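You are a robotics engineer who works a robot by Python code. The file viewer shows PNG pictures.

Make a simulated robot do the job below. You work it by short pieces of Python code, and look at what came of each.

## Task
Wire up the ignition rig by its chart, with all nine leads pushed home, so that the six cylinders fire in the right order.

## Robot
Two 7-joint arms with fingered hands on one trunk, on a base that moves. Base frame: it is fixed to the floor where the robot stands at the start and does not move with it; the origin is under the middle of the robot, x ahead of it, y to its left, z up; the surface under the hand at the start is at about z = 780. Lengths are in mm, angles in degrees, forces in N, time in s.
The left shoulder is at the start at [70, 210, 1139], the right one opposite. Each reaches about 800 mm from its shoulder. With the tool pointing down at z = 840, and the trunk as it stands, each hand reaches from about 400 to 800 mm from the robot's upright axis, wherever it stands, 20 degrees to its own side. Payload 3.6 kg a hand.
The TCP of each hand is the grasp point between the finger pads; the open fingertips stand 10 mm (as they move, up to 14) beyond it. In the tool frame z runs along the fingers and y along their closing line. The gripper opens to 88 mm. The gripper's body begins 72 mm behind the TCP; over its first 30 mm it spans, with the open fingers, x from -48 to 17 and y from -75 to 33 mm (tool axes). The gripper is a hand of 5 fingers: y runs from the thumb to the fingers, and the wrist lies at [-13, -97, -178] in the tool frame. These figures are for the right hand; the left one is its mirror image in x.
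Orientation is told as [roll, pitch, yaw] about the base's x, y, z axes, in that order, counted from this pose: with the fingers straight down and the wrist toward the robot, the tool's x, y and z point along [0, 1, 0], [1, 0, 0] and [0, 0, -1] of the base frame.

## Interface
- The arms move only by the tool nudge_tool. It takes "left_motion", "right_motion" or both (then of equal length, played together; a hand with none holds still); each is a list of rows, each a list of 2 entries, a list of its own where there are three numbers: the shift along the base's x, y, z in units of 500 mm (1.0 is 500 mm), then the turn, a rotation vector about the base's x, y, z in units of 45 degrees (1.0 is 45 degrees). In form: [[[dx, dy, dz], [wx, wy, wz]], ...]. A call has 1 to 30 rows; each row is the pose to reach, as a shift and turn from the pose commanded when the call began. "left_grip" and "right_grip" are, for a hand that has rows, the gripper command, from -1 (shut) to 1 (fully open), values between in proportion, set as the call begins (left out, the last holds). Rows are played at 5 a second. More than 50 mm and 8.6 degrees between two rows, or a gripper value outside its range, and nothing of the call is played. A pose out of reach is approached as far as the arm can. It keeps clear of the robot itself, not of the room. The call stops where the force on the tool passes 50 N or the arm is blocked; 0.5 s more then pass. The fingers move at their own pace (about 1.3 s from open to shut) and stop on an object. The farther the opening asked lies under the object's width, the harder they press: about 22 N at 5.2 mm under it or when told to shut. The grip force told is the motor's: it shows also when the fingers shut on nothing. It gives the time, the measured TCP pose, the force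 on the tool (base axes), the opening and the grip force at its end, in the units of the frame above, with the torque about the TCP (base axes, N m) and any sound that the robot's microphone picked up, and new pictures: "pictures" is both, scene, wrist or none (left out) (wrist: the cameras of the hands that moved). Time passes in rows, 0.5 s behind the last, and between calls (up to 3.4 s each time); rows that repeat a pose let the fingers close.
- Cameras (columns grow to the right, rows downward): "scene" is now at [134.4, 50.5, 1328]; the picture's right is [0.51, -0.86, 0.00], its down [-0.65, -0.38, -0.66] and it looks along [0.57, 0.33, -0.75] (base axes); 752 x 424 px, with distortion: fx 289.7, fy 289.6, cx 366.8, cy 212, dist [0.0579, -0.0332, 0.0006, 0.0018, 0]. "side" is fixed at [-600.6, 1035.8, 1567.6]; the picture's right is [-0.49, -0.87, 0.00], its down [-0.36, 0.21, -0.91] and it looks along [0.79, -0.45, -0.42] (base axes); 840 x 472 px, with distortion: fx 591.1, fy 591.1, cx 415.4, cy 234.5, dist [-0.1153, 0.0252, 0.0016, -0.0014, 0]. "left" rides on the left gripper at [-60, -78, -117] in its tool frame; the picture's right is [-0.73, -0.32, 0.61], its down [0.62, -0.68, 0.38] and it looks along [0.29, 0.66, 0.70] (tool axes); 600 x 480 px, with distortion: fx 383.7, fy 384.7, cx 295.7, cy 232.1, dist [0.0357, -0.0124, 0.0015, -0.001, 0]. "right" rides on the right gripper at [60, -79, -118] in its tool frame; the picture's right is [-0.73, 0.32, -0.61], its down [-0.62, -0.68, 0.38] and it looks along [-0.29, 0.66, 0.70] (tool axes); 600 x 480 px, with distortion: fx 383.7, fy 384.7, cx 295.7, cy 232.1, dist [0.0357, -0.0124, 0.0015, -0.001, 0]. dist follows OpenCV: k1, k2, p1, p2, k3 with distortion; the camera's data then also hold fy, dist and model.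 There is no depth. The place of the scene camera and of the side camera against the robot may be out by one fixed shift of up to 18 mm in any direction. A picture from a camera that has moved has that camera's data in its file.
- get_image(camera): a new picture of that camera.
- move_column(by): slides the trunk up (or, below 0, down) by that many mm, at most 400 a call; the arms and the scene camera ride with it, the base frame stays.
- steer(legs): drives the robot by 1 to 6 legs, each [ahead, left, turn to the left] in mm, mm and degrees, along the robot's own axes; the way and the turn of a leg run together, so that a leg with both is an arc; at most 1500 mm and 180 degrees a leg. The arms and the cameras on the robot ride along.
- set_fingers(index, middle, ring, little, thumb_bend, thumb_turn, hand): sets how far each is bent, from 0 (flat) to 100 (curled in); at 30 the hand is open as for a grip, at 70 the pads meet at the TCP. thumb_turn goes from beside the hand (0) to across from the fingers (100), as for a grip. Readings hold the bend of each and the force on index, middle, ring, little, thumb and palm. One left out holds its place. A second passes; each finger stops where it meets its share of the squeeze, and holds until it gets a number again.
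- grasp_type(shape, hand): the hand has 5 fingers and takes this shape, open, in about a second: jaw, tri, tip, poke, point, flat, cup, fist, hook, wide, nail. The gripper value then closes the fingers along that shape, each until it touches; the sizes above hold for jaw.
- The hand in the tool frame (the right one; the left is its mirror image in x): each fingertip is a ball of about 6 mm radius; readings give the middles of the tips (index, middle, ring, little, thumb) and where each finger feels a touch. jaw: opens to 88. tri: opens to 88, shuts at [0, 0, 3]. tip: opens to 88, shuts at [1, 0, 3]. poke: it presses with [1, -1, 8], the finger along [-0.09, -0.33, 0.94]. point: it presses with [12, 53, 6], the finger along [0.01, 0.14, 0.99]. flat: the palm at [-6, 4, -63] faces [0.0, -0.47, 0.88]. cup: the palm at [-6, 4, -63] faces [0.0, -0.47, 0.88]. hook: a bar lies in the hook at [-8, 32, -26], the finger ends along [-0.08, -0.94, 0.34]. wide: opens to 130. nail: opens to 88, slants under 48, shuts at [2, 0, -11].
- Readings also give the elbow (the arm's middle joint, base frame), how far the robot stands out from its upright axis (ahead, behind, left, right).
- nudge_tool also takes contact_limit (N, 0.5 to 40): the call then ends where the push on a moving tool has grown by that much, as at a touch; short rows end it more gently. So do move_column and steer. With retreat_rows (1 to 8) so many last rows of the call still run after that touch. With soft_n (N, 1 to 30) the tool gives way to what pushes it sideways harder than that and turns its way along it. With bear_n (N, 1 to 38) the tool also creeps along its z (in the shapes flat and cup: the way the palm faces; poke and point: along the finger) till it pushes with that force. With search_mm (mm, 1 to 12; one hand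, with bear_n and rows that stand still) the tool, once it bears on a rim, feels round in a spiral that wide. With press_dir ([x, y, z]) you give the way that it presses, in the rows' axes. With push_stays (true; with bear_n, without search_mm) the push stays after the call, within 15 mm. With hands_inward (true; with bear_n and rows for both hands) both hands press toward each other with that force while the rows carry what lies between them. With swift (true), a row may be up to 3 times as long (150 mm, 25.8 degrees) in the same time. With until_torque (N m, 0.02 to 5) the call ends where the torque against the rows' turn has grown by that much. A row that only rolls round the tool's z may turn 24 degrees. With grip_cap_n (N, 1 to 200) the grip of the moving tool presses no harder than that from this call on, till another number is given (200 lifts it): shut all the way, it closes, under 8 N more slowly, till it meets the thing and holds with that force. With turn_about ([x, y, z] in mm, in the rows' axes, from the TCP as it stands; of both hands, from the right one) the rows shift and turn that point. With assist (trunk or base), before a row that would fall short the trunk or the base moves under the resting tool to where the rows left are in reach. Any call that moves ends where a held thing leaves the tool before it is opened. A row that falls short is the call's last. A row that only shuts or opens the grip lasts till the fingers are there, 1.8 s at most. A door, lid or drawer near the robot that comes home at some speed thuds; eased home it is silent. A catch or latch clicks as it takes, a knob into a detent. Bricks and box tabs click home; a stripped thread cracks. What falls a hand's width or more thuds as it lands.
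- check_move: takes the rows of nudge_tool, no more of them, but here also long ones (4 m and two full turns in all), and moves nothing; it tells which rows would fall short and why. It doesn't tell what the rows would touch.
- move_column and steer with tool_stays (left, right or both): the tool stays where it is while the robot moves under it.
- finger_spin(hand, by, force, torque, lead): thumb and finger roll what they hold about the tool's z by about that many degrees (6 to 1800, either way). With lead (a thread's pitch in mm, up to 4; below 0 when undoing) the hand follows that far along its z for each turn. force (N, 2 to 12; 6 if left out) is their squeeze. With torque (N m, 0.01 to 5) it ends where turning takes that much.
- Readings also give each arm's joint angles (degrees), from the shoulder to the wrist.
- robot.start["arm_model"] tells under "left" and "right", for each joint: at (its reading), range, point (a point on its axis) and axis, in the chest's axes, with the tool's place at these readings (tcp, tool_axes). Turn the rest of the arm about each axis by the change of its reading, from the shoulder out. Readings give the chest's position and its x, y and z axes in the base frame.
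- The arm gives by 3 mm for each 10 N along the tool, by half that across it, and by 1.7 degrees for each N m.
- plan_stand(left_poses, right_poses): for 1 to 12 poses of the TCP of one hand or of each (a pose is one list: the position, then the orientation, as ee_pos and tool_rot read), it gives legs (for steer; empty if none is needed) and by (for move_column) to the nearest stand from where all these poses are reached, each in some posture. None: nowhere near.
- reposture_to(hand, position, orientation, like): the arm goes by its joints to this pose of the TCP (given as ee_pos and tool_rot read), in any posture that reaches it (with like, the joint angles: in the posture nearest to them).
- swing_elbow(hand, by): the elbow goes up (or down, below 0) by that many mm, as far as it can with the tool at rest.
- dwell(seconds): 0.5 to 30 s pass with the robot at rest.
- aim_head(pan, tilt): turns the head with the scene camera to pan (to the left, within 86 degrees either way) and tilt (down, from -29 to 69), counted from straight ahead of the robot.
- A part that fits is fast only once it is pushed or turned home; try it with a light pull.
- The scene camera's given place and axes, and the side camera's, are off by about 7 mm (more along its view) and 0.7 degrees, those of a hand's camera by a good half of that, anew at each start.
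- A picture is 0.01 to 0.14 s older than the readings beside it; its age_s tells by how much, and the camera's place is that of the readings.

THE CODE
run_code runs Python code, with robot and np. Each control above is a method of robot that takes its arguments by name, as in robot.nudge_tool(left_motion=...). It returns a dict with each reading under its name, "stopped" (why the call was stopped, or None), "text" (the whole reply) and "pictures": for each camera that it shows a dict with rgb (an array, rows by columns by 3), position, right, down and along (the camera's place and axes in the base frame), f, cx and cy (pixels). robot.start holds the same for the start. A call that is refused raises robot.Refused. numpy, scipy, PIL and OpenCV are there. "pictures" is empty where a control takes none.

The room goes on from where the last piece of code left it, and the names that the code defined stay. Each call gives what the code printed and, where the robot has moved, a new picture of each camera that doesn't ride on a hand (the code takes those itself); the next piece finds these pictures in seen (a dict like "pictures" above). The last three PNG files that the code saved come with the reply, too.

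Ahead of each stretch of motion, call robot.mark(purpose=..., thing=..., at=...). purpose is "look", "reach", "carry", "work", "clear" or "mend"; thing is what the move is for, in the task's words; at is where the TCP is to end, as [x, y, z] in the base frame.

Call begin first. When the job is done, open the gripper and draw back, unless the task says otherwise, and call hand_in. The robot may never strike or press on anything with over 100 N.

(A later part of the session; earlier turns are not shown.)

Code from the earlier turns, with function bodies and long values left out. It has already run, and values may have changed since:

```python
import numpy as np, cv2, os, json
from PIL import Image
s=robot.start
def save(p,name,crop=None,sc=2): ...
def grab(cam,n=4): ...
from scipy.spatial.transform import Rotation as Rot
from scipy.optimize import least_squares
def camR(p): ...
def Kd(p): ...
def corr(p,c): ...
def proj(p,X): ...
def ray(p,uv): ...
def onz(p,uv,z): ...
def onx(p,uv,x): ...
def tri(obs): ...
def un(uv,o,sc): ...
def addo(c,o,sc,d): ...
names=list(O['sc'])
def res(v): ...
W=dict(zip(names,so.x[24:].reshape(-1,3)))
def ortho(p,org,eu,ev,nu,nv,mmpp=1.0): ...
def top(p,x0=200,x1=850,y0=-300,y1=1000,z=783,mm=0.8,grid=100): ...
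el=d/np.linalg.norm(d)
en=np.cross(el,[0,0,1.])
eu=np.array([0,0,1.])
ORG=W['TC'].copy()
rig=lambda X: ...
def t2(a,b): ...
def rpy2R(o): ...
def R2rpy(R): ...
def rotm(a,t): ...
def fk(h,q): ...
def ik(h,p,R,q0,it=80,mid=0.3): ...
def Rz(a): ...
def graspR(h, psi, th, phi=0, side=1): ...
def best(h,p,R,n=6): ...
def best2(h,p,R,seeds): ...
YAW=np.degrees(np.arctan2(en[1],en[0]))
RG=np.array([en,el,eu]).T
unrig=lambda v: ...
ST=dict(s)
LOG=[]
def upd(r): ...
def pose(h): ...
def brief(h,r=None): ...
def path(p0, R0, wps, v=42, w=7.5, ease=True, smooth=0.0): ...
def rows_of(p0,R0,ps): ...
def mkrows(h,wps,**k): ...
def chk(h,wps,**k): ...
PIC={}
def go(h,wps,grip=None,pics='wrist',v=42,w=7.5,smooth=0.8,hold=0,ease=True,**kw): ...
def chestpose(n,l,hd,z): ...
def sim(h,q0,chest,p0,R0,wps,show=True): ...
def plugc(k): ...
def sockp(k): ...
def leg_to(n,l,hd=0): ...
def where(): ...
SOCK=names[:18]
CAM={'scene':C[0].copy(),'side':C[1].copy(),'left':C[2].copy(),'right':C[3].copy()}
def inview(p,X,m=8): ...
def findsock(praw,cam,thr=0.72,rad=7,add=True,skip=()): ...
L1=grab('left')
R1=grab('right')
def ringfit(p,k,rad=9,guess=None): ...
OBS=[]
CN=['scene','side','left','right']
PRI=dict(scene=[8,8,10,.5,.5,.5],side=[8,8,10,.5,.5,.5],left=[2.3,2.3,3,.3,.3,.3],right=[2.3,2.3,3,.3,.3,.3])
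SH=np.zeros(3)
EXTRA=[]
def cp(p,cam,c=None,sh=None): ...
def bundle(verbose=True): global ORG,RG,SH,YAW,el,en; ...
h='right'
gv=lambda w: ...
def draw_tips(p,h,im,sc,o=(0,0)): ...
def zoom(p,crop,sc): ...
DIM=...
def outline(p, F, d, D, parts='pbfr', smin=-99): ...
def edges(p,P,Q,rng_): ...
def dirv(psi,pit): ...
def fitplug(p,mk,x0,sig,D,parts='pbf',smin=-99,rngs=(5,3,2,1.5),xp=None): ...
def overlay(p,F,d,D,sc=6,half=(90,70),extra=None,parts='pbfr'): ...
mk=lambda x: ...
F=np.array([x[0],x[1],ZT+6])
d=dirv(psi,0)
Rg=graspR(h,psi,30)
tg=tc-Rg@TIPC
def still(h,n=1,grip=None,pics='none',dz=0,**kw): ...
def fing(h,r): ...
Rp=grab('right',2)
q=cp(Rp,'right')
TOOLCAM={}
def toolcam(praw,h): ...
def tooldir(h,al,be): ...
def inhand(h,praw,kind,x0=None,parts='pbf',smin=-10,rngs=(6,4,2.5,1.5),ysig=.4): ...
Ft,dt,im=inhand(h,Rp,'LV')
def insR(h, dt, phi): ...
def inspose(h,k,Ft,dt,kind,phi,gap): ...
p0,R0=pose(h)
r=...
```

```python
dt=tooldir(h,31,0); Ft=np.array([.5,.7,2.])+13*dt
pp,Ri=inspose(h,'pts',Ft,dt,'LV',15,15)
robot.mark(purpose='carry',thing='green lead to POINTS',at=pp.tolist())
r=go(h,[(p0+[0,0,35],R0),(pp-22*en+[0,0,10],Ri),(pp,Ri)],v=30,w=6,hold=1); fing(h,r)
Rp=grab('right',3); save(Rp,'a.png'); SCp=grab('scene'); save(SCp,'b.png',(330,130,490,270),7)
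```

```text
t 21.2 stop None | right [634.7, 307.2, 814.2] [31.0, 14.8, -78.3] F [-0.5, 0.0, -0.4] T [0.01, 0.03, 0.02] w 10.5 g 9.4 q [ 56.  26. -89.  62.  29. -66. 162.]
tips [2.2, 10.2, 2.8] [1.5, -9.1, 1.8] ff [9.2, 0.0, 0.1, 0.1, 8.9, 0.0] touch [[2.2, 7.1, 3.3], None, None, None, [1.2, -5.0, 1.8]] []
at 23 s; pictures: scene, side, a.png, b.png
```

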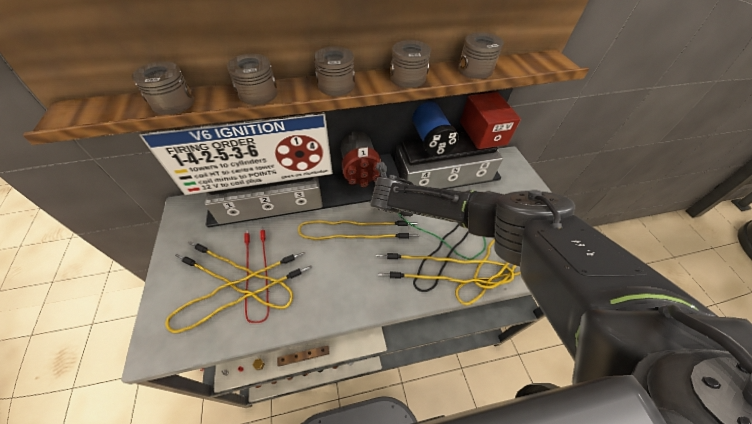

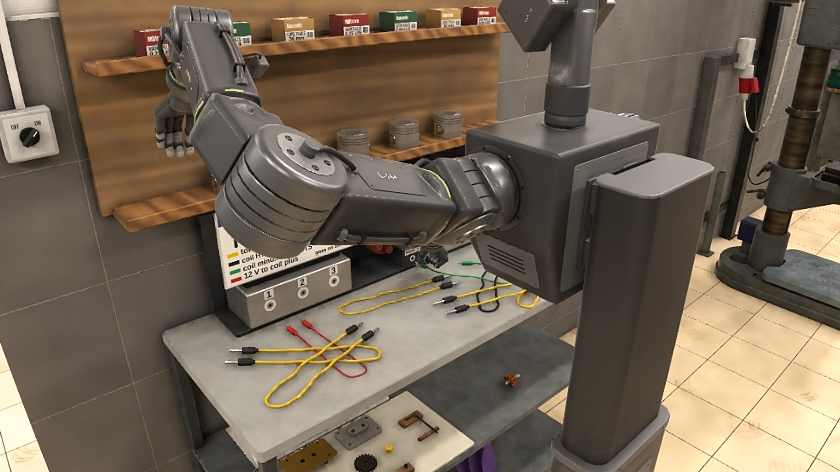

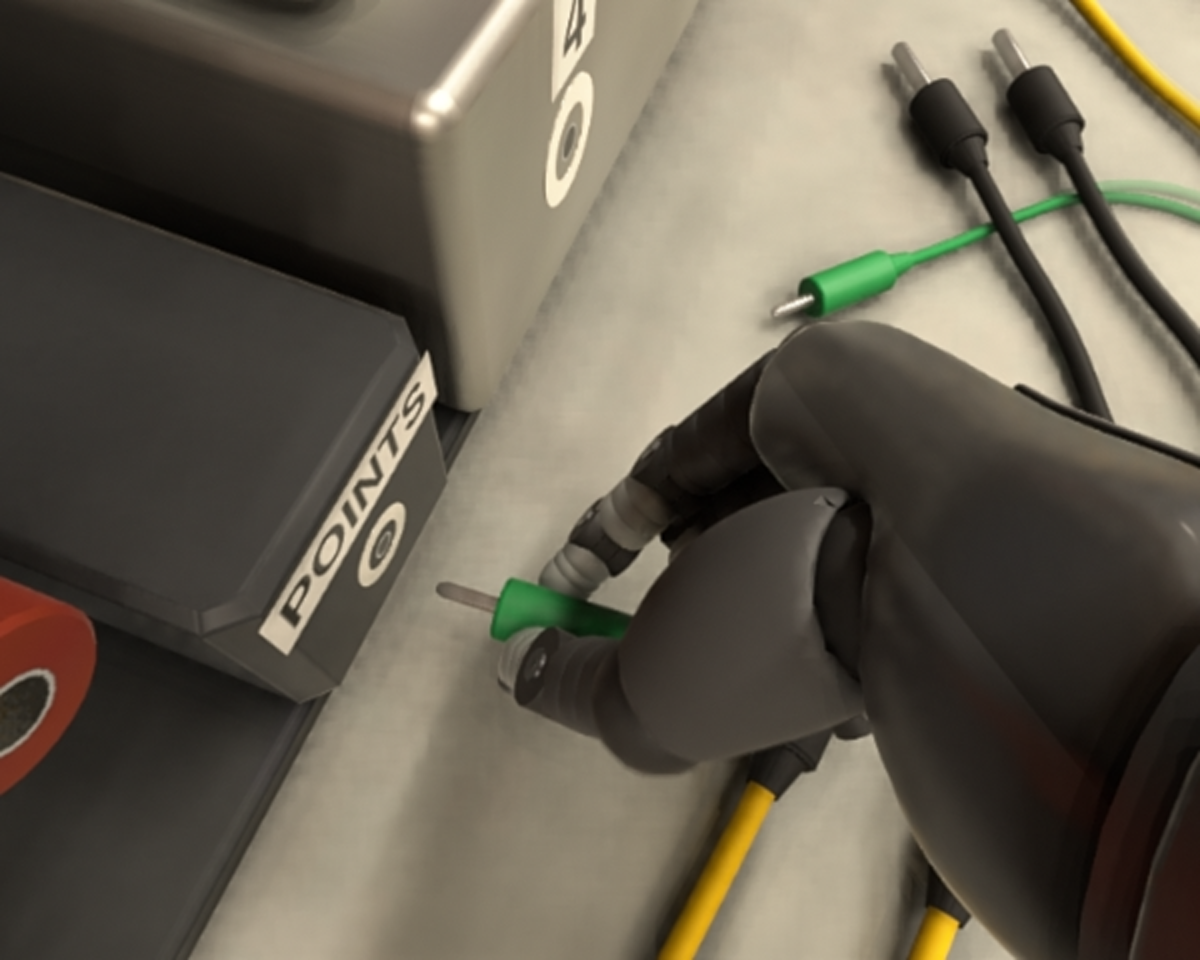

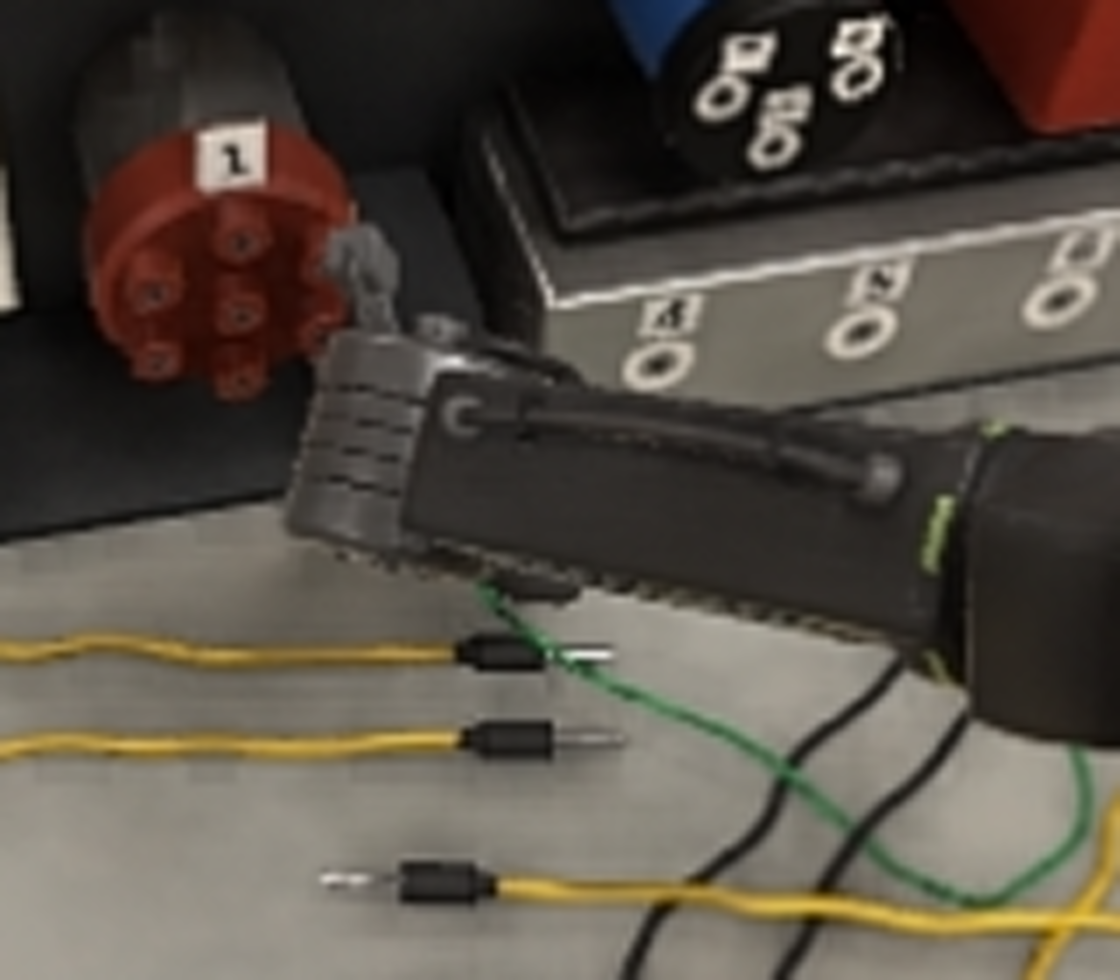

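```python
Rp=grab('right',3)
Ft,dt,im=inhand(h,Rp,'LV',rngs=(6,4,2.5,1.5)); Image.fromarray(im).save('a.png')
T=findsock(Rp,'right',rad=10,thr=.75); Image.fromarray(cv2.resize(T[:,:500],None,fx=2,fy=2)).save('b.png')
p0,R0=pose(h); print('tip rig',rig(p0+R0@(Ft+DIM['LV']['lp']*dt)),'socket',rig(W['pts']),'dir',RG.T@R0@dt*57.3,'cam',rig(Rp['position']))
print(TOOLCAM['right'][-1][0],TOOLCAM['right'][0][0])
```

```text
in hand: ahead,y,up,pitch,yaw [12.4  0.3  0.3 34.1 -1.1] rms 0.27 sd [0.2 0.5 0.8 1.1 0.7] tip [23.5  0.3 16.6]
right c4(-1.8,0.2|0.95) pts(-1.5,0.2|0.93)
tip rig [-12.8 -78.7 812.1] socket [  0.1 -80.  812.3] dir [57.2  2.  -2.8] cam [-51.6 -36.8 961.2]
[  59.   -78.4 -117.8] [  60.5  -78.6 -117.8]
at 27 s; pictures: a.png, b.png
```

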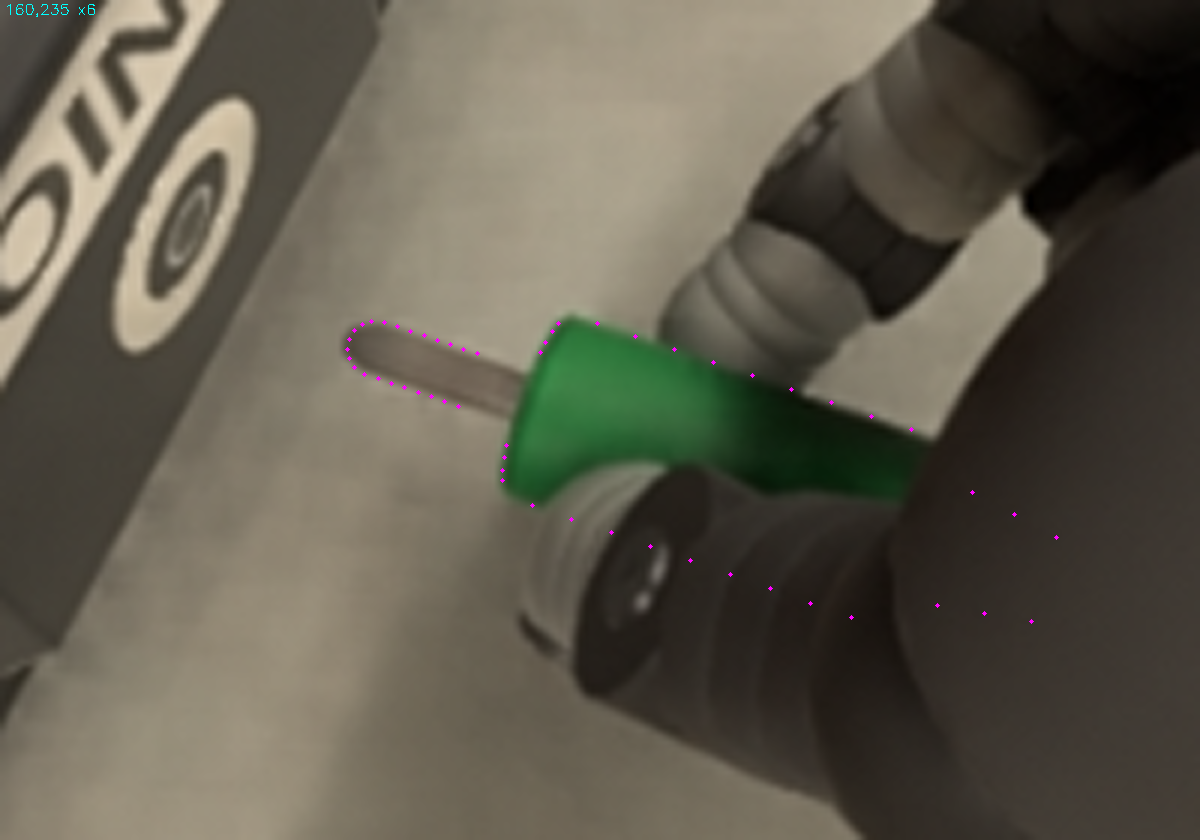

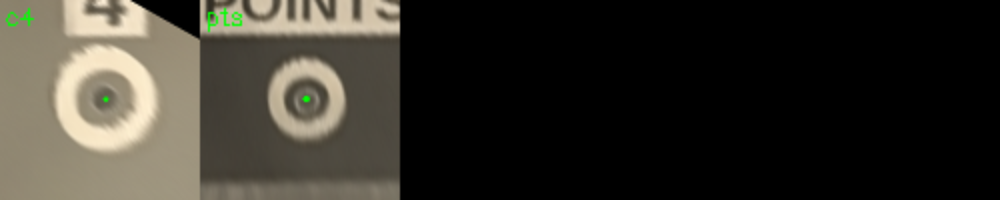

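```python
np.set_printoptions(precision=2)
def rel(praw,st,h):
    p0=np.array(st[h+'_ee_pos']);R0=rpy2R(st[h+'_tool_rot']); return R0.T@(praw['position']-p0),camR(praw)@R0
for hh in('left','right'): print(hh,rel(s['pictures'][hh],s,hh))
print(rel(PIC['right'],ST,'right')[0],PIC['right']['position'],Rp['position'])
for i in range(3): print(robot.get_image(camera='right')['pictures']['right']['position'])
print(robot.get_image(camera='right')['text'], robot.get_image(camera='right')['taken'])
print(rel(L1,LOG[2],'left')[0],rel(R1,LOG[2],'right')[0])
np.set_printoptions(precision=1)
```

```text
left (array([ -60.01,  -78.51, -118.12]), array([[-0.72, -0.32,  0.61],
       [ 0.63, -0.68,  0.39],
       [ 0.29,  0.66,  0.69]]))
right (array([  59.33,  -80.31, -117.52]), array([[-0.73,  0.32, -0.61],
       [-0.62, -0.68,  0.39],
       [-0.29,  0.66,  0.69]]))
[  59.06  -78.22 -117.66] [616.4 346.4 961.1] [616.3 346.5 961.2]
[616.3 346.5 961.2]
[616.3 346.5 961.2]
[616.3 346.5 961.2]
taken 
[ -59.7   -76.79 -118.76] [  59.77  -80.51 -115.  ]
at 32 s; pictures: none, as the robot has not moved
```

```python
Mx=np.diag([-1.,1,1])
NOM={'right':(np.array([59.8,-78.8,-117.8]),None),'left':(np.array([-59.8,-78.8,-117.8]),None)}
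rr_=[rel(s['pictures']['right'],s,'right')[1],rel(R1,LOG[2],'right')[1]]+[b for a,b in TOOLCAM['right']]+[Mx@rel(s['pictures']['left'],s,'left')[1]@Mx,Mx@rel(L1,LOG[2],'left')[1]@Mx]
RS=Rot.from_matrix(rr_); Rm=RS.mean(); print(np.degrees((RS*Rm.inv()).as_rotvec()).round(2).tolist(),Rm.as_matrix().round(4).tolist())
# ideal: looks at a point on the tool axis, check
NOM={'right':(NOM['right'][0],Rm.as_matrix()),'left':(NOM['left'][0],Mx@Rm.as_matrix()@Mx)}
def toolcam(praw,h):
    q=dict(praw); q.pop('_g',None); q['position']=NOM[h][0]; q['right'],q['down'],q['along']=NOM[h][1]; return cp(q,h)
RELS=[]
def hgrab(h,n=3,wt=0.75):
    p=grab(h,n); p0,R0=pose(h); RELS.append((h,)+rel(p,ST,h))
    pos=p0+R0@NOM[h][0]; Rc=NOM[h][1]@R0.T
    p['given']=(p['position'],camR(p))
    p['position']=wt*pos+(1-wt)*p['position']; p['right'],p['down'],p['along']=Rot.from_matrix([Rc,camR(p)]).mean([wt,1-wt]).as_matrix()
    return p
Rp=hgrab(h); OBS.pop()
Ft,dt,im=inhand(h,Rp,'LV'); T=findsock(Rp,'right',rad=10,thr=.75)
p0,R0=pose(h); print('tip rig',rig(p0+R0@(Ft+DIM['LV']['lp']*dt)),'socket',rig(W['pts']),'dir',RG.T@R0@dt*57.3)
```

```text
[[-0.02, -0.08, -0.18], [-0.02, 0.16, 0.14], [0.05, -0.02, 0.13], [0.13, 0.1, 0.03], [-0.15, -0.18, -0.0], [0.01, 0.03, -0.11]] [[-0.7255, 0.3233, -0.6076], [-0.6243, -0.6807, 0.3833], [-0.2897, 0.6574, 0.6957]]
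in hand: ahead,y,up,pitch,yaw [11.9  0.2  0.2 34.5 -4. ] rms 0.24 sd [0.2 0.4 0.7 1.1 0.7] tip [22.9 -1.1 16.5]
right c4(-0.8,1.8|0.95) pts(-1.5,2.0|0.92)
tip rig [-13.3 -77.3 812.2] socket [  0.1 -80.  812.3] dir [57.   4.9 -2.4]
at 32 s; pictures: none, as the robot has not moved
```

```python
def ringfit2(p,k,rad=8):
    uv,off,mx,t=ringfit(p,k,rad); return uv,off,mx,t
def sock_seen(h,praw,k,uv=None,wal=0.25):
    p0,R0=pose(h); q=toolcam(praw,h); q['position']=p0+R0@q['position']; q['right'],q['down'],q['along']=camR(q)@R0.T
    if uv is None: uv,off,mx,t=ringfit(q,k,8)
    else:
        v=ray(q,uv); X=q['position']+v*((W[k]-q['position'])@en)/(v@en); off=np.array([(X-W[k])@el,(X-W[k])@eu]); mx=1
    v=W[k]-q['position']; a=np.array([v@el,v@eu]); a/=np.linalg.norm(a); al=off@a; pe=off-al*a; o=pe+wal*al*a
    print('socket',k,'seen off',off,'score %.2f'%mx,'across %.1f along %.1f'%(a[0]*off[1]-a[1]*off[0],al))
    return W[k]+o[0]*el+o[1]*eu,q
def aligned(h,S,Ft,dt,kind,gap,gain=1.0):
    p0,R0=pose(h); a=R0@dt; v=np.cross(a,en); R=Rot.from_rotvec(gain*v).as_matrix()@R0
    tip=p0+R0@(Ft+DIM[kind]['lp']*dt); print('tip - socket (n,l,z)',RG.T@(tip-S),'axis err l,z deg',(RG.T@a*57.3)[1:])
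    return S-gap*en-R@(Ft+DIM[kind]['lp']*dt),R
S,q=sock_seen(h,Rp,'pts'); pa,Ra=aligned(h,S,Ft,dt,'LV',2.5,gain=.7)
r=go(h,[(pa,Ra)],v=6,w=2,hold=1)
Rp=hgrab(h); Ft,dt,im=inhand(h,Rp,'LV'); S,q=sock_seen(h,Rp,'pts'); aligned(h,S,Ft,dt,'LV',2.5); Image.fromarray(im).save('a.png')
```

```text
socket pts seen off [-1.2  2.5] score 0.92 across -1.9 along -2.1
tip - socket (n,l,z) [-13.4   4.4  -1.1] axis err l,z deg [ 4.9 -2.4]
t 32.8 stop None | right [646.0, 306.3, 813.6] [32.6, 15.0, -81.5] F [-0.4, 0.0, -0.2] T [0.03, -0.04, -0.01] w 9.4 g 10.0 q [ 57.  23. -90.  56.  30. -65. 164.]
in hand: ahead,y,up,pitch,yaw [12.5  0.1 -0.1 34.5 -2. ] rms 0.22 sd [0.2 0.4 0.6 1.1 0.7] tip [23.2  0.1 17.3]
socket pts seen off [-3.5 -0.5] score 0.87 across -3.3 along 1.3
tip - socket (n,l,z) [-1.8  0.1 -1.3] axis err l,z deg [-0.6 -1.3]
at 34 s; pictures: scene, side, a.png
```

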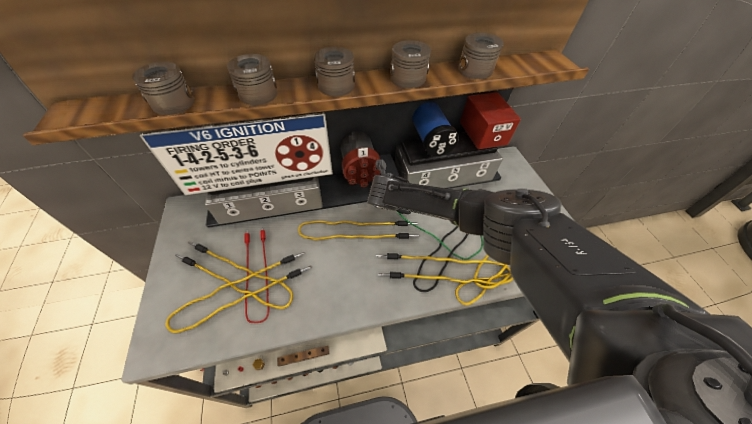

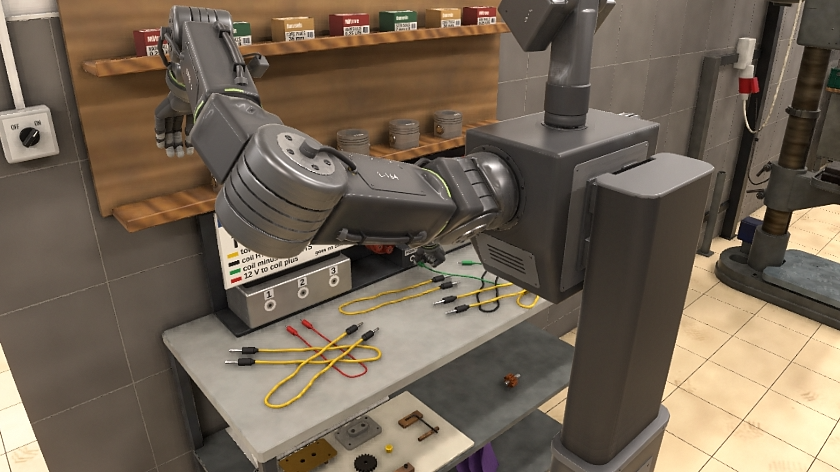

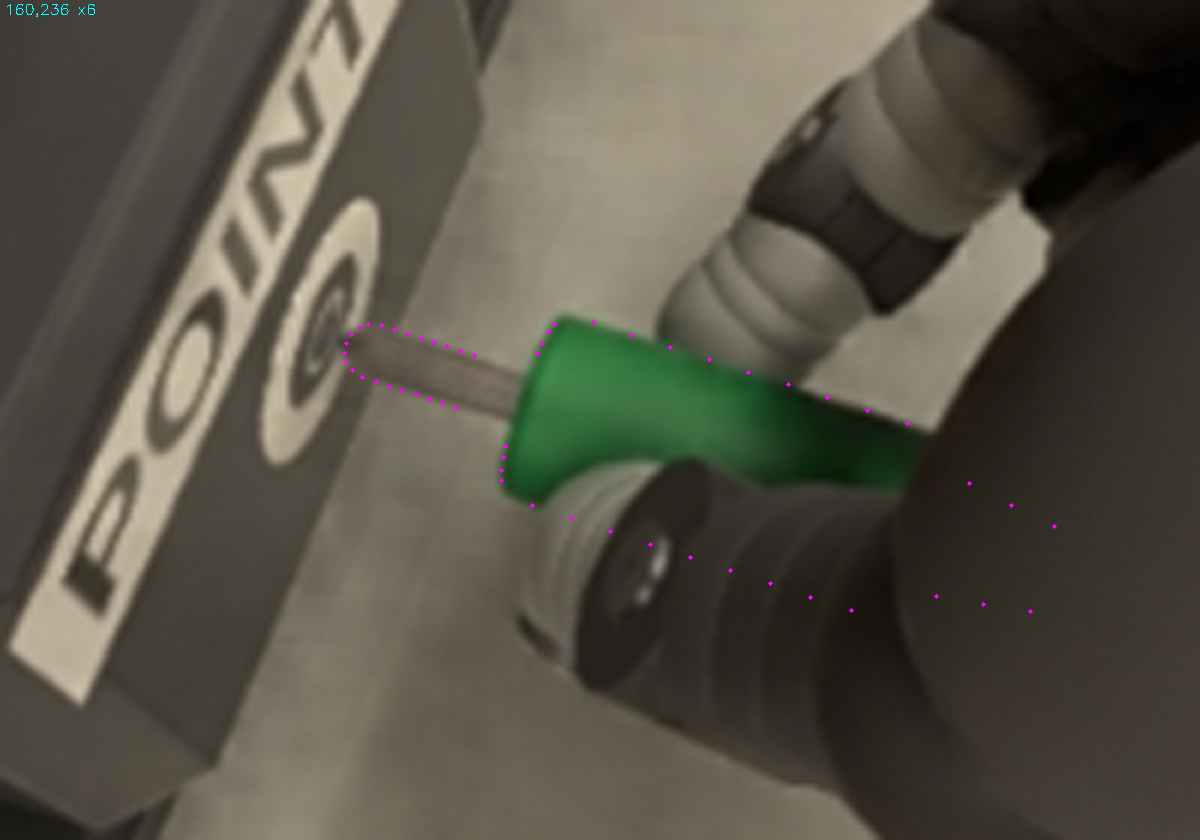

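```python
p0,R0=pose(h); pin0=p0.copy()
robot.mark(purpose='work',thing='green lead into POINTS',at=(p0+15.5*en).tolist())
r=go(h,[(p0+3*en+[0,0,.6],R0),(p0+18*en+[0,0,.6],R0)],v=2,ease=False,smooth=0,contact_limit=7); fing(h,r); print('moved',RG.T@(pose(h)[0]-pin0),'F rig',RG.T@ST[h+'_wrist_force']); print([l for l in r['text'].split('\n') if not l.startswith(('left_','right_'))])
Rp=hgrab(h); save(Rp,'a.png',(160,236,360,376),6)
```

```text
t 35.8 stop stopped in row 7 (right hand): the force on the tool changed by as much as was asked; the commanded pose now lies on the row's line, as far along as the tool got | right [651.0, 307.5, 814.0] [32.6, 14.9, -81.5] F [-5.4, -1.7, 1.2] T [-0.04, 0.0, 0.03] w 7.6 g 22.2 q [ 57.  22. -89.  54.  30. -65. 163.]
tips [0.2, 9.1, 2.7] [-2.6, -6.3, 1.0] ff [20.3, 0.0, 0.0, 0.0, 21.0, 0.1] touch [[0.2, 7.5, 2.9], None, None, None, [-2.0, -4.6, 2.1]] []
moved [5.1 0.2 0.4] F rig [-5.6 -0.6  1.2]
['time_s: 35.8', "right joints allow a turn about the tool's z of: [50.0, -110.0]", 'trunk travel left (down, up): [-815.0, 125.0]', 'robot x, y, heading: [-28.4, 401.2, 12.0]', 'stands out: [654.0, 267.0, 564.0, 363.0]', 'chest position: [-26.5, 403.6, 1278.2]', 'chest axes: [[0.9788, 0.2048, -0.0012], [-0.2048, 0.9788, -0.001], [0.001, 0.0012, 1.0]]', 'head pan, tilt: [-12.0, 52.0]', "stopped in row 7 (right hand): the force on the tool changed by as much as was asked; the commanded pose now lies on the row's line, as far along as the tool got"]
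at 36 s; pictures: scene, side, a.png
```

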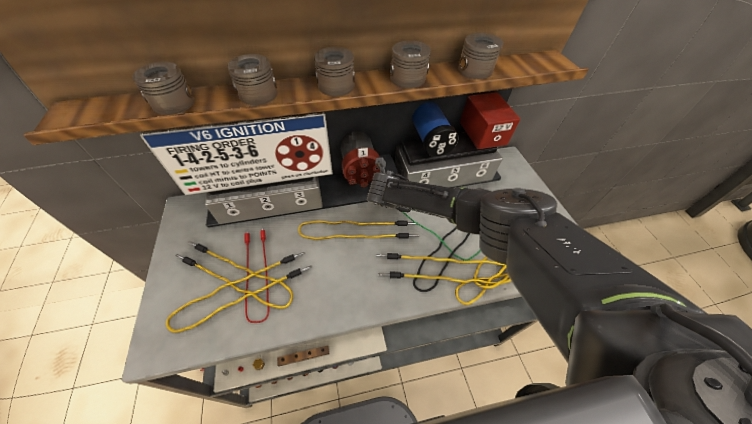

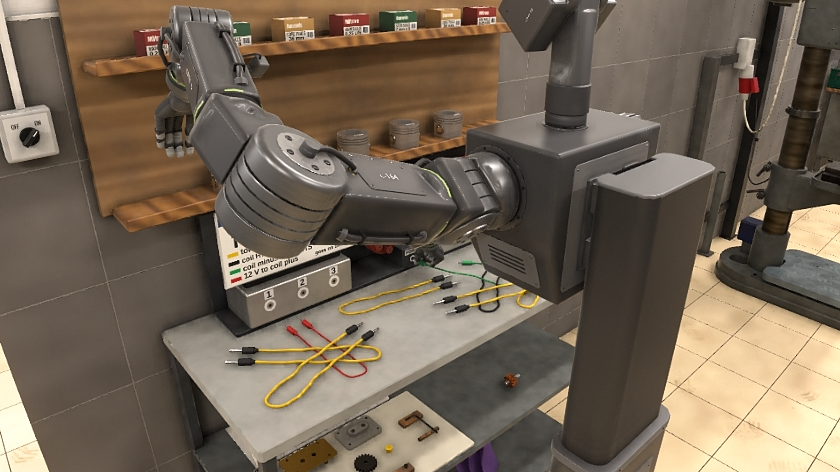

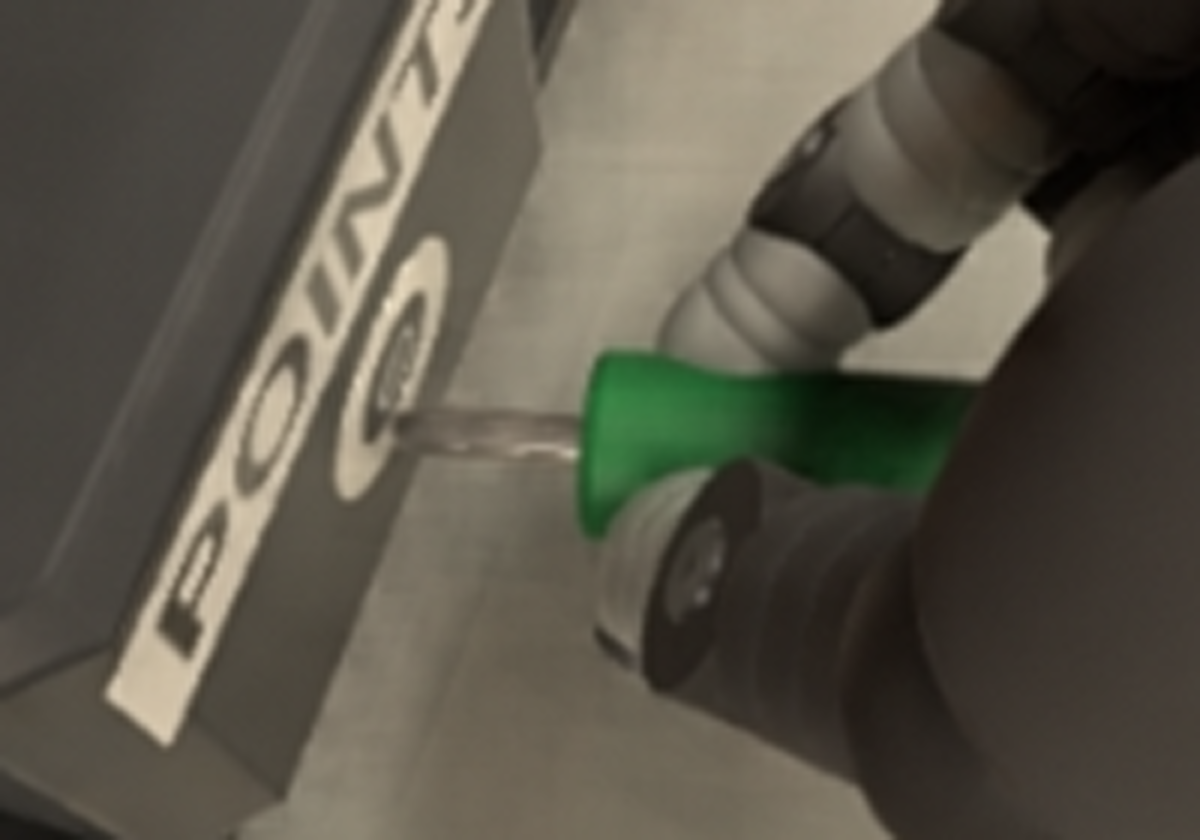

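```python
Rtouch=Rp; STtouch=dict(ST)
SDp=grab('side',6)
im=zoom(SDp,(395,235,455,285),16); q=cp(SDp,'side'); p0,R0=pose(h)
for X,col in ((W['pts'],(0,255,255)),(p0+R0@np.array([-1,1.4,2]),(255,0,255))):
    cv2.drawMarker(im,tuple(np.round((proj(q,X)[0]-(395,235)+.5)*16).astype(int)),col,cv2.MARKER_CROSS,14,1)
Image.fromarray(im).save('a.png')
save(Rp,'b.png',(205,270,275,330),16)
```

```text
at 36 s; pictures: a.png, b.png
```

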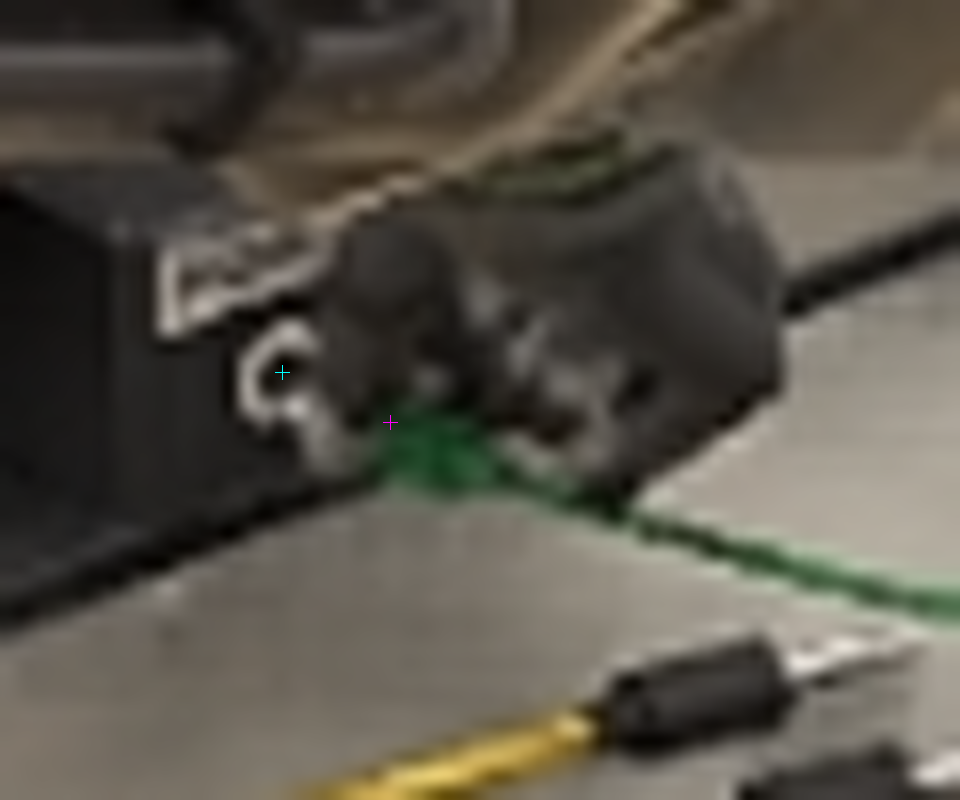

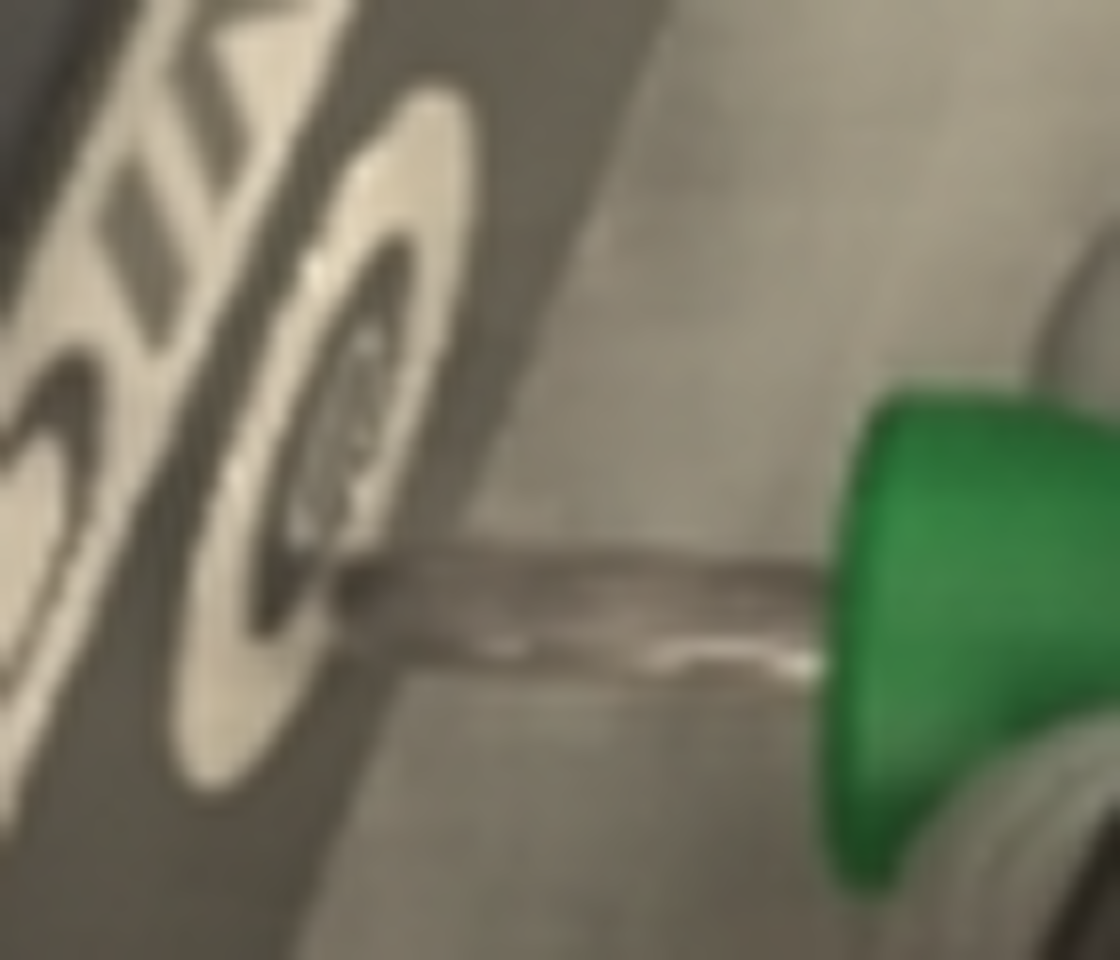

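```python
OBS[-1][2].update({k:un(v,(0,0),2) for k,v in dict(K1t=(897,44),K1n=(977,172),K2t=(1000,32),K2n=(1072,157)).items()})
T=findsock(Rtouch,'right',rad=10,thr=.75)
import inspect
PSIG=[.6]*3+[.13]*3
def bundle(verbose=True):
    global SH,en,el,YAW,RG,ORG
    nO=len(OBS); nP=len(names)
    idx=[[names.index(k) for k in d] for c,p,d in OBS]; uvs=[np.array([d[k] for k in d]) for c,p,d in OBS]
    sgs=[np.array([0.7 if k not in SOCK else (0.5 if k[0]=='T' else 0.25) for k in d])[:,None] for c,p,d in OBS]
    def res(v):
        Cc=v[:24].reshape(4,6); sh=v[24:27]; X=v[27:27+3*nP].reshape(-1,3); E=v[27+3*nP:].reshape(nO,6); r=[sh/6]
        for i,c in enumerate(CN): r.append(Cc[i]/PRI[c])
        for j,(c,p,d) in enumerate(OBS):
            q=corr(cp(p,c,Cc[CN.index(c)],sh),E[j])
            r.append(((proj(q,X[idx[j]])-uvs[j])/sgs[j]).ravel()); r.append(E[j]/PSIG*(1.5 if 'given' in p else 1))
        g=lambda k:X[names.index(k)]
        zc=np.array([g('c%d'%i)[2] for i in range(1,7)]); r.append((zc-zc.mean())/0.1)
        dd=g('c1')-g('c6'); l_=dd/np.linalg.norm(dd); n_=np.cross(l_,eu)
        nn=X[:18]@n_; r.append((nn-nn.mean())/0.2)
        for i,k in enumerate(['T1','T4','T2','T5','T3','T6']):
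            rad=np.linalg.norm(g('T1')-g('T5'))/2; r.append((g(k)-g('TC')-rad*(np.cos(i*np.pi/3)*eu-np.sin(i*np.pi/3)*l_))/0.15)
        r.append(np.array([g(k+'n')[2]-788 for k in ['A1','A2','B1','B2','C1','C2','D1','D2','E1','E2','F1','F2','K1','K2']]+[g(k+'n')[2]-786.2 for k in ['G1','G2','R1','R2']])/1.5)
        for f in EXTRA: r.append(f(Cc,g))
        return np.concatenate(r)
    v0=np.r_[np.array([CAM[c] for c in CN]).ravel(),SH,np.array([W[k] for k in names]).ravel(),np.zeros(6*nO)]
    so=least_squares(res,v0,loss='soft_l1',f_scale=1.5,x_scale='jac',max_nfev=12)
    for i,c in enumerate(CN): CAM[c]=so.x[6*i:6*i+6]
    SH=so.x[24:27]; W.update(zip(names,so.x[27:27+3*nP].reshape(-1,3))); E=so.x[27+3*nP:].reshape(nO,6)
    d=W['c1']-W['c6']; d[2]=0; el=d/np.linalg.norm(d); en=np.cross(el,eu); YAW=np.degrees(np.arctan2(en[1],en[0])); RG=np.array([en,el,eu]).T; ORG=W['TC']*[1,1,0]
    if verbose:
        sd=np.sqrt(np.diag(np.linalg.inv(so.jac.T@so.jac)))
        print('rms',np.sqrt(np.mean(so.fun**2)).round(2),'yaw',YAW.round(2),'ORG',ORG,'SH',SH,'sd TC',sd[27+3*17:27+3*18])
        for i,c in enumerate(CN): print(c,CAM[c].round(2).tolist(),'sd',sd[6*i:6*i+6].round(2).tolist())
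        print('pose resid',np.abs(E[:,:3]).max(1),(10*np.abs(E[:,3:]).max(1)))
        print({k:rig(W[k]).round(1).tolist() for k in SOCK}); print('z',[(k,W[k+'n'][2].round(),W[k+'t'][2].round()) for k in ['A1','A2','B1','B2','G1','G2','K1','K2']].__str__().replace('np.float64',''))
bundle()
```

```text
right c4(-4.2,-1.2|0.92) pts(-2.5,-0.5|0.84) T2(-2.2,-0.5|0.98)
rms 0.56 yaw 11.56 ORG [659.5 392.8   0. ] SH [ -0.1 -10.7  -0.2] sd TC [0.9 1.  0.8]
scene [4.48, 3.11, -4.78, 0.85, -0.81, -0.16] sd [3.45, 4.37, 4.59, 0.21, 0.14, 0.14]
side [3.26, 7.86, 3.12, -0.08, -0.06, 0.27] sd [4.52, 4.51, 2.96, 0.2, 0.19, 0.18]
left [1.6, 0.89, -3.77, -0.01, 0.13, 0.0] sd [1.44, 1.46, 1.37, 0.16, 0.14, 0.13]
right [0.19, -3.56, 0.73, 0.04, -0.41, 0.4] sd [1.05, 0.89, 0.97, 0.12, 0.12, 0.14]
pose resid [0.1 0.  0.1 0.1 0.1 0.1 0.5 0.2 1.3 1.3] [0.1 0.1 0.2 0.1 0.2 0.3 1.5 0.2 0.9 1.3]
{'c1': [-0.0, 360.0, 834.3], 'c2': [-0.0, 270.0, 834.3], 'c3': [0.0, 180.0, 834.3], 'c4': [-0.1, -180.1, 834.3], 'c5': [0.0, -270.3, 834.3], 'c6': [-0.0, -360.5, 834.3], 'pts': [0.1, -80.1, 812.5], 'minus': [0.0, -178.8, 976.1], 'plus': [0.0, -231.1, 976.1], 'HT': [0.0, -205.0, 948.1], 'V12': [0.0, -360.4, 964.2], 'T1': [-0.0, 0.0, 938.7], 'T4': [-0.0, -32.9, 919.7], 'T2': [-0.0, -33.0, 881.6], 'T5': [0.0, 0.0, 862.6], 'T3': [0.0, 32.9, 881.7], 'T6': [-0.0, 32.9, 919.7], 'TC': [0.0, 0.0, 900.7]}
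z [('A1', (787.0), (783.0)), ('A2', (786.0), (782.0)), ('B1', (787.0), (779.0)), ('B2', (788.0), (781.0)), ('G1', (786.0), (780.0)), ('G2', (784.0), (781.0)), ('K1', (785.0), (783.0)), ('K2', (783.0), (785.0))]
at 36 s; pictures: none, as the robot has not moved
```

```python
_ls=least_squares
class SO: pass
def gn(res,v0,it=6,fs=1.5,**k):
    v=np.array(v0,float)
    for i in range(it):
        r=res(v)
        if i%3==0:
            J=np.empty((len(r),len(v)))
            for j in range(len(v)):
                u=v.copy(); u[j]+=1e-3; J[:,j]=(res(u)-r)/1e-3
        w=(1+(r/fs)**2)**-.25; v=v-np.linalg.lstsq(J*w[:,None],r*w,rcond=None)[0]
    o=SO(); o.x=v; o.fun=res(v); o.jac=J*w[:,None]; return o
def bundle2(verbose=True):
    global least_squares
    least_squares=lambda res,v0,**k: gn(res,v0)
    try: bundle(verbose)
    finally: least_squares=_ls
bundle2()
```

```text
rms 0.43 yaw 11.46 ORG [657.9 391.8   0. ] SH [ -1.7 -10.7   0.1] sd TC [0.8 0.7 0.7]
scene [4.41, 3.0, -6.03, 0.74, -0.86, -0.22] sd [3.27, 4.29, 4.52, 0.19, 0.14, 0.13]
side [3.47, 7.31, 1.75, -0.13, -0.1, 0.17] sd [4.38, 4.19, 2.85, 0.19, 0.19, 0.17]
left [1.2, 0.94, -6.33, -0.1, 0.13, -0.05] sd [1.31, 1.39, 1.29, 0.16, 0.13, 0.13]
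right [1.44, -2.97, -1.69, 0.02, -0.51, 0.3] sd [0.93, 0.8, 0.82, 0.12, 0.11, 0.12]
pose resid [0.1 0.  0.2 0.3 0.1 0.  0.2 0.8 0.2 0.2] [0.3 0.1 0.3 0.9 0.4 0.2 1.2 0.7 0.6 0.4]
{'c1': [0.0, 359.8, 837.1], 'c2': [0.0, 269.9, 837.1], 'c3': [0.0, 179.9, 837.1], 'c4': [-0.1, -179.8, 837.1], 'c5': [0.0, -269.9, 837.1], 'c6': [0.0, -360.0, 837.1], 'pts': [0.2, -79.9, 815.3], 'minus': [0.0, -178.7, 978.6], 'plus': [0.0, -231.0, 978.6], 'HT': [0.0, -204.8, 950.7], 'V12': [-0.0, -360.1, 966.8], 'T1': [-0.0, 0.0, 941.3], 'T4': [-0.0, -32.8, 922.3], 'T2': [-0.0, -32.9, 884.4], 'T5': [0.0, 0.0, 865.4], 'T3': [0.0, 32.9, 884.4], 'T6': [0.0, 32.9, 922.3], 'TC': [0.0, 0.0, 903.4]}
z [('A1', (788.0), (786.0)), ('A2', (787.0), (785.0)), ('B1', (788.0), (782.0)), ('B2', (789.0), (784.0)), ('G1', (787.0), (783.0)), ('G2', (786.0), (784.0)), ('K1', (788.0), (787.0)), ('K2', (785.0), (788.0))]
at 36 s; pictures: none, as the robot has not moved
```

```python
p0,R0=pose(h)
robot.mark(purpose='mend',thing='green lead into POINTS',at=(p0-8*en+[0,0,3]).tolist())
r=go(h,[(p0-6*en,R0),(p0-8*en+[0,0,3],R0)],v=4,hold=1); fing(h,r)
Rp=hgrab(h); save(Rp,'a.png',(160,236,360,376),6)
```

```text
t 37.9 stop None | right [643.0, 306.6, 817.2] [32.5, 15.0, -81.5] F [0.3, 0.0, 0.1] T [0.02, -0.02, -0.01] w 9.8 g 9.8 q [ 57.  24. -89.  58.  29. -66. 164.]
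tips [0.9, 9.3, 2.2] [3.4, -8.8, 2.0] ff [8.1, 0.1, 0.0, 0.0, 8.1, 0.0] touch [[0.8, 7.0, 2.5], None, None, None, [1.6, -5.4, 2.2]] []
at 38 s; pictures: scene, side, a.png
```

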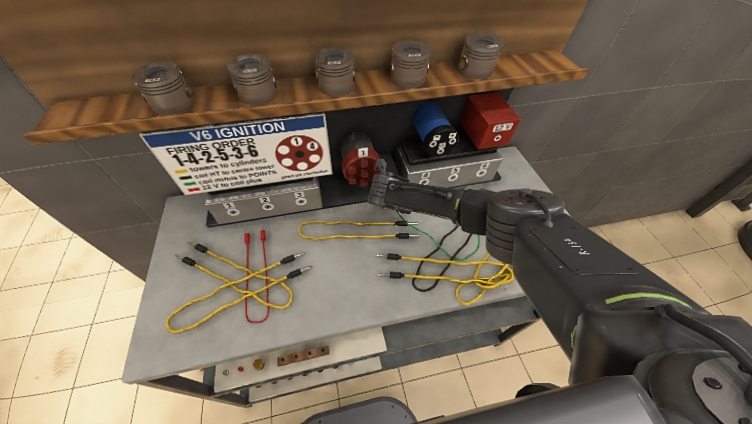

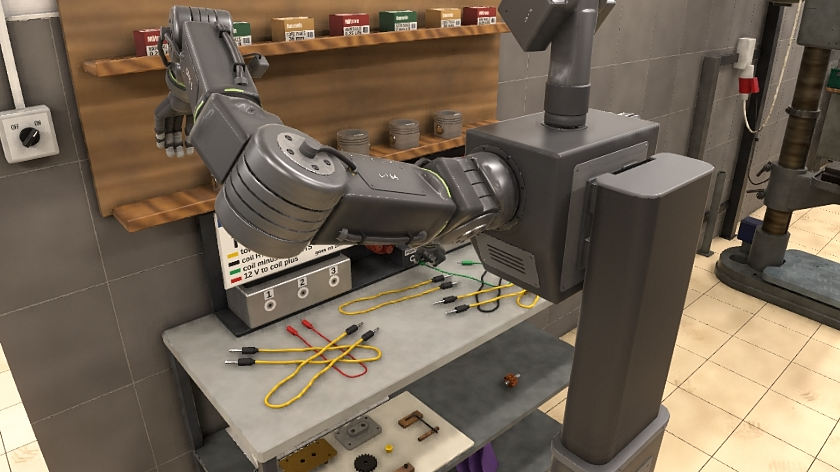

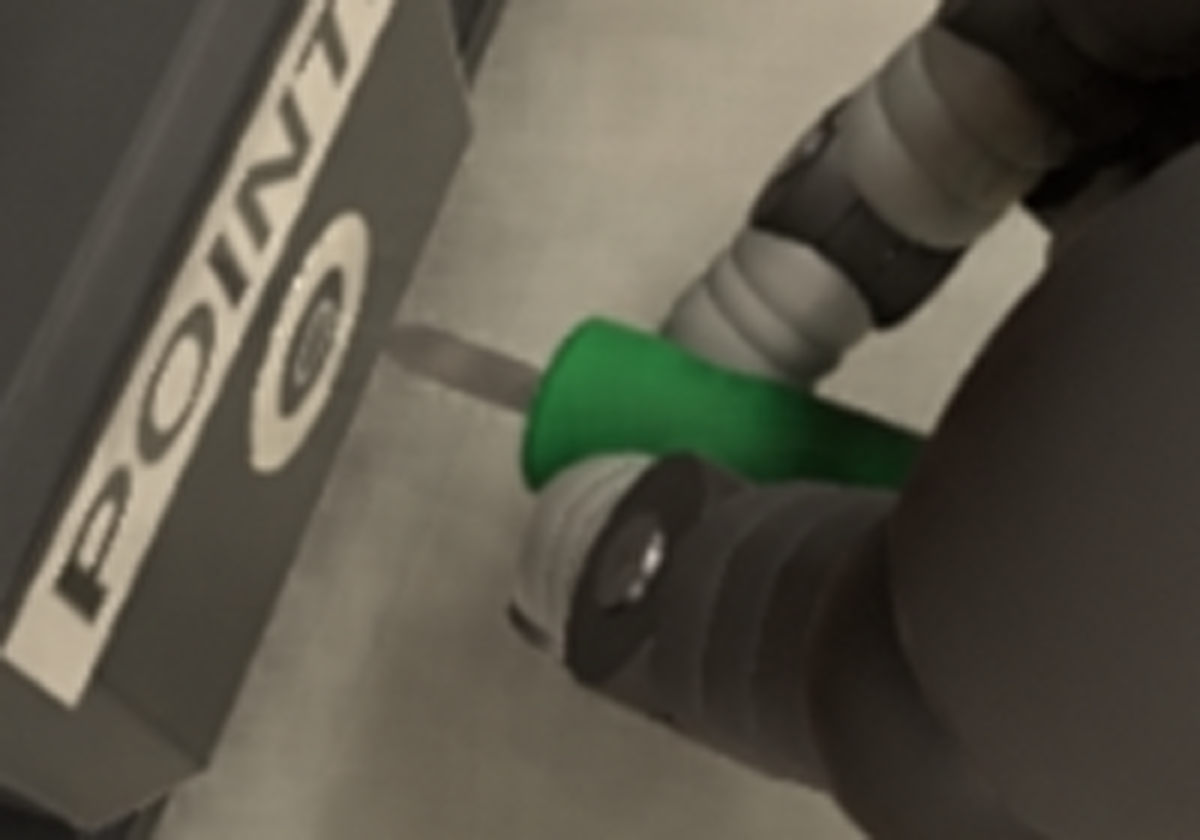

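```python
def inhand(h,praw,kind,x0=None,parts='pbf',smin=-10,rngs=(6,4,2.5,1.5),ysig=.5,sig=None,xp=None,show=True):
    q=toolcam(praw,h); D=DIM[kind]; ft=np.array(ST[h+'_fingertips']); m=(ft[0]+ft[4])/2
    def mk(x):
        d=tooldir(h,x[3],x[4]); up=np.cross([0,1.,0],d); up*=-np.sign(up[2])/np.linalg.norm(up)
        return m+x[0]*d+np.array([0,x[1],0])+x[2]*up,d
    xp=xp or [14,0.5,0,34,0]
    x,rms,sd=fitplug(q,mk,xp if x0 is None else x0,sig or [6,ysig,2,15,6],D,parts,smin,rngs,xp=xp); F,d=mk(x)
    global XH; XH=x
    if show: print('in hand: ahead,y,up,pitch,yaw',x,'rms %.2f'%rms,'sd',sd,'tip',F+D['lp']*d)
    return F,d,overlay(q,F,d,D,half=(100,70))
for x0 in ([12,.5,0,35,0],[12,.5,0,45,8],[12,.5,0,52,10]):
    Ft,dt,im=inhand(h,Rp,'LV',x0=x0,rngs=(6,4,3,2,1.5,1.5))
Image.fromarray(im).save('a.png')
S,q=sock_seen(h,Rp,'pts'); aligned(h,S,Ft,dt,'LV',2.5);
```

```text
in hand: ahead,y,up,pitch,yaw [10.4  0.2 -1.3 23.8 -4.5] rms 0.41 sd [0.1 0.5 0.8 0.  0.5] tip [23.5 -1.4 12.9]
in hand: ahead,y,up,pitch,yaw [10.4  0.2 -1.2 23.8 -4.6] rms 0.41 sd [0.3 0.5 0.8 3.4 2. ] tip [23.5 -1.4 12.8]
in hand: ahead,y,up,pitch,yaw [10.4  0.2 -1.2 23.8 -4.5] rms 0.42 sd [0.1 0.5 0.8 0.  0.5] tip [23.5 -1.4 12.9]
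socket pts seen off [-2.  -6.5] score 0.90 across -0.3 along 6.8
tip - socket (n,l,z) [-4.9 -0.5  5.6] axis err l,z deg [-0.8  9.5]
at 38 s; pictures: a.png
```

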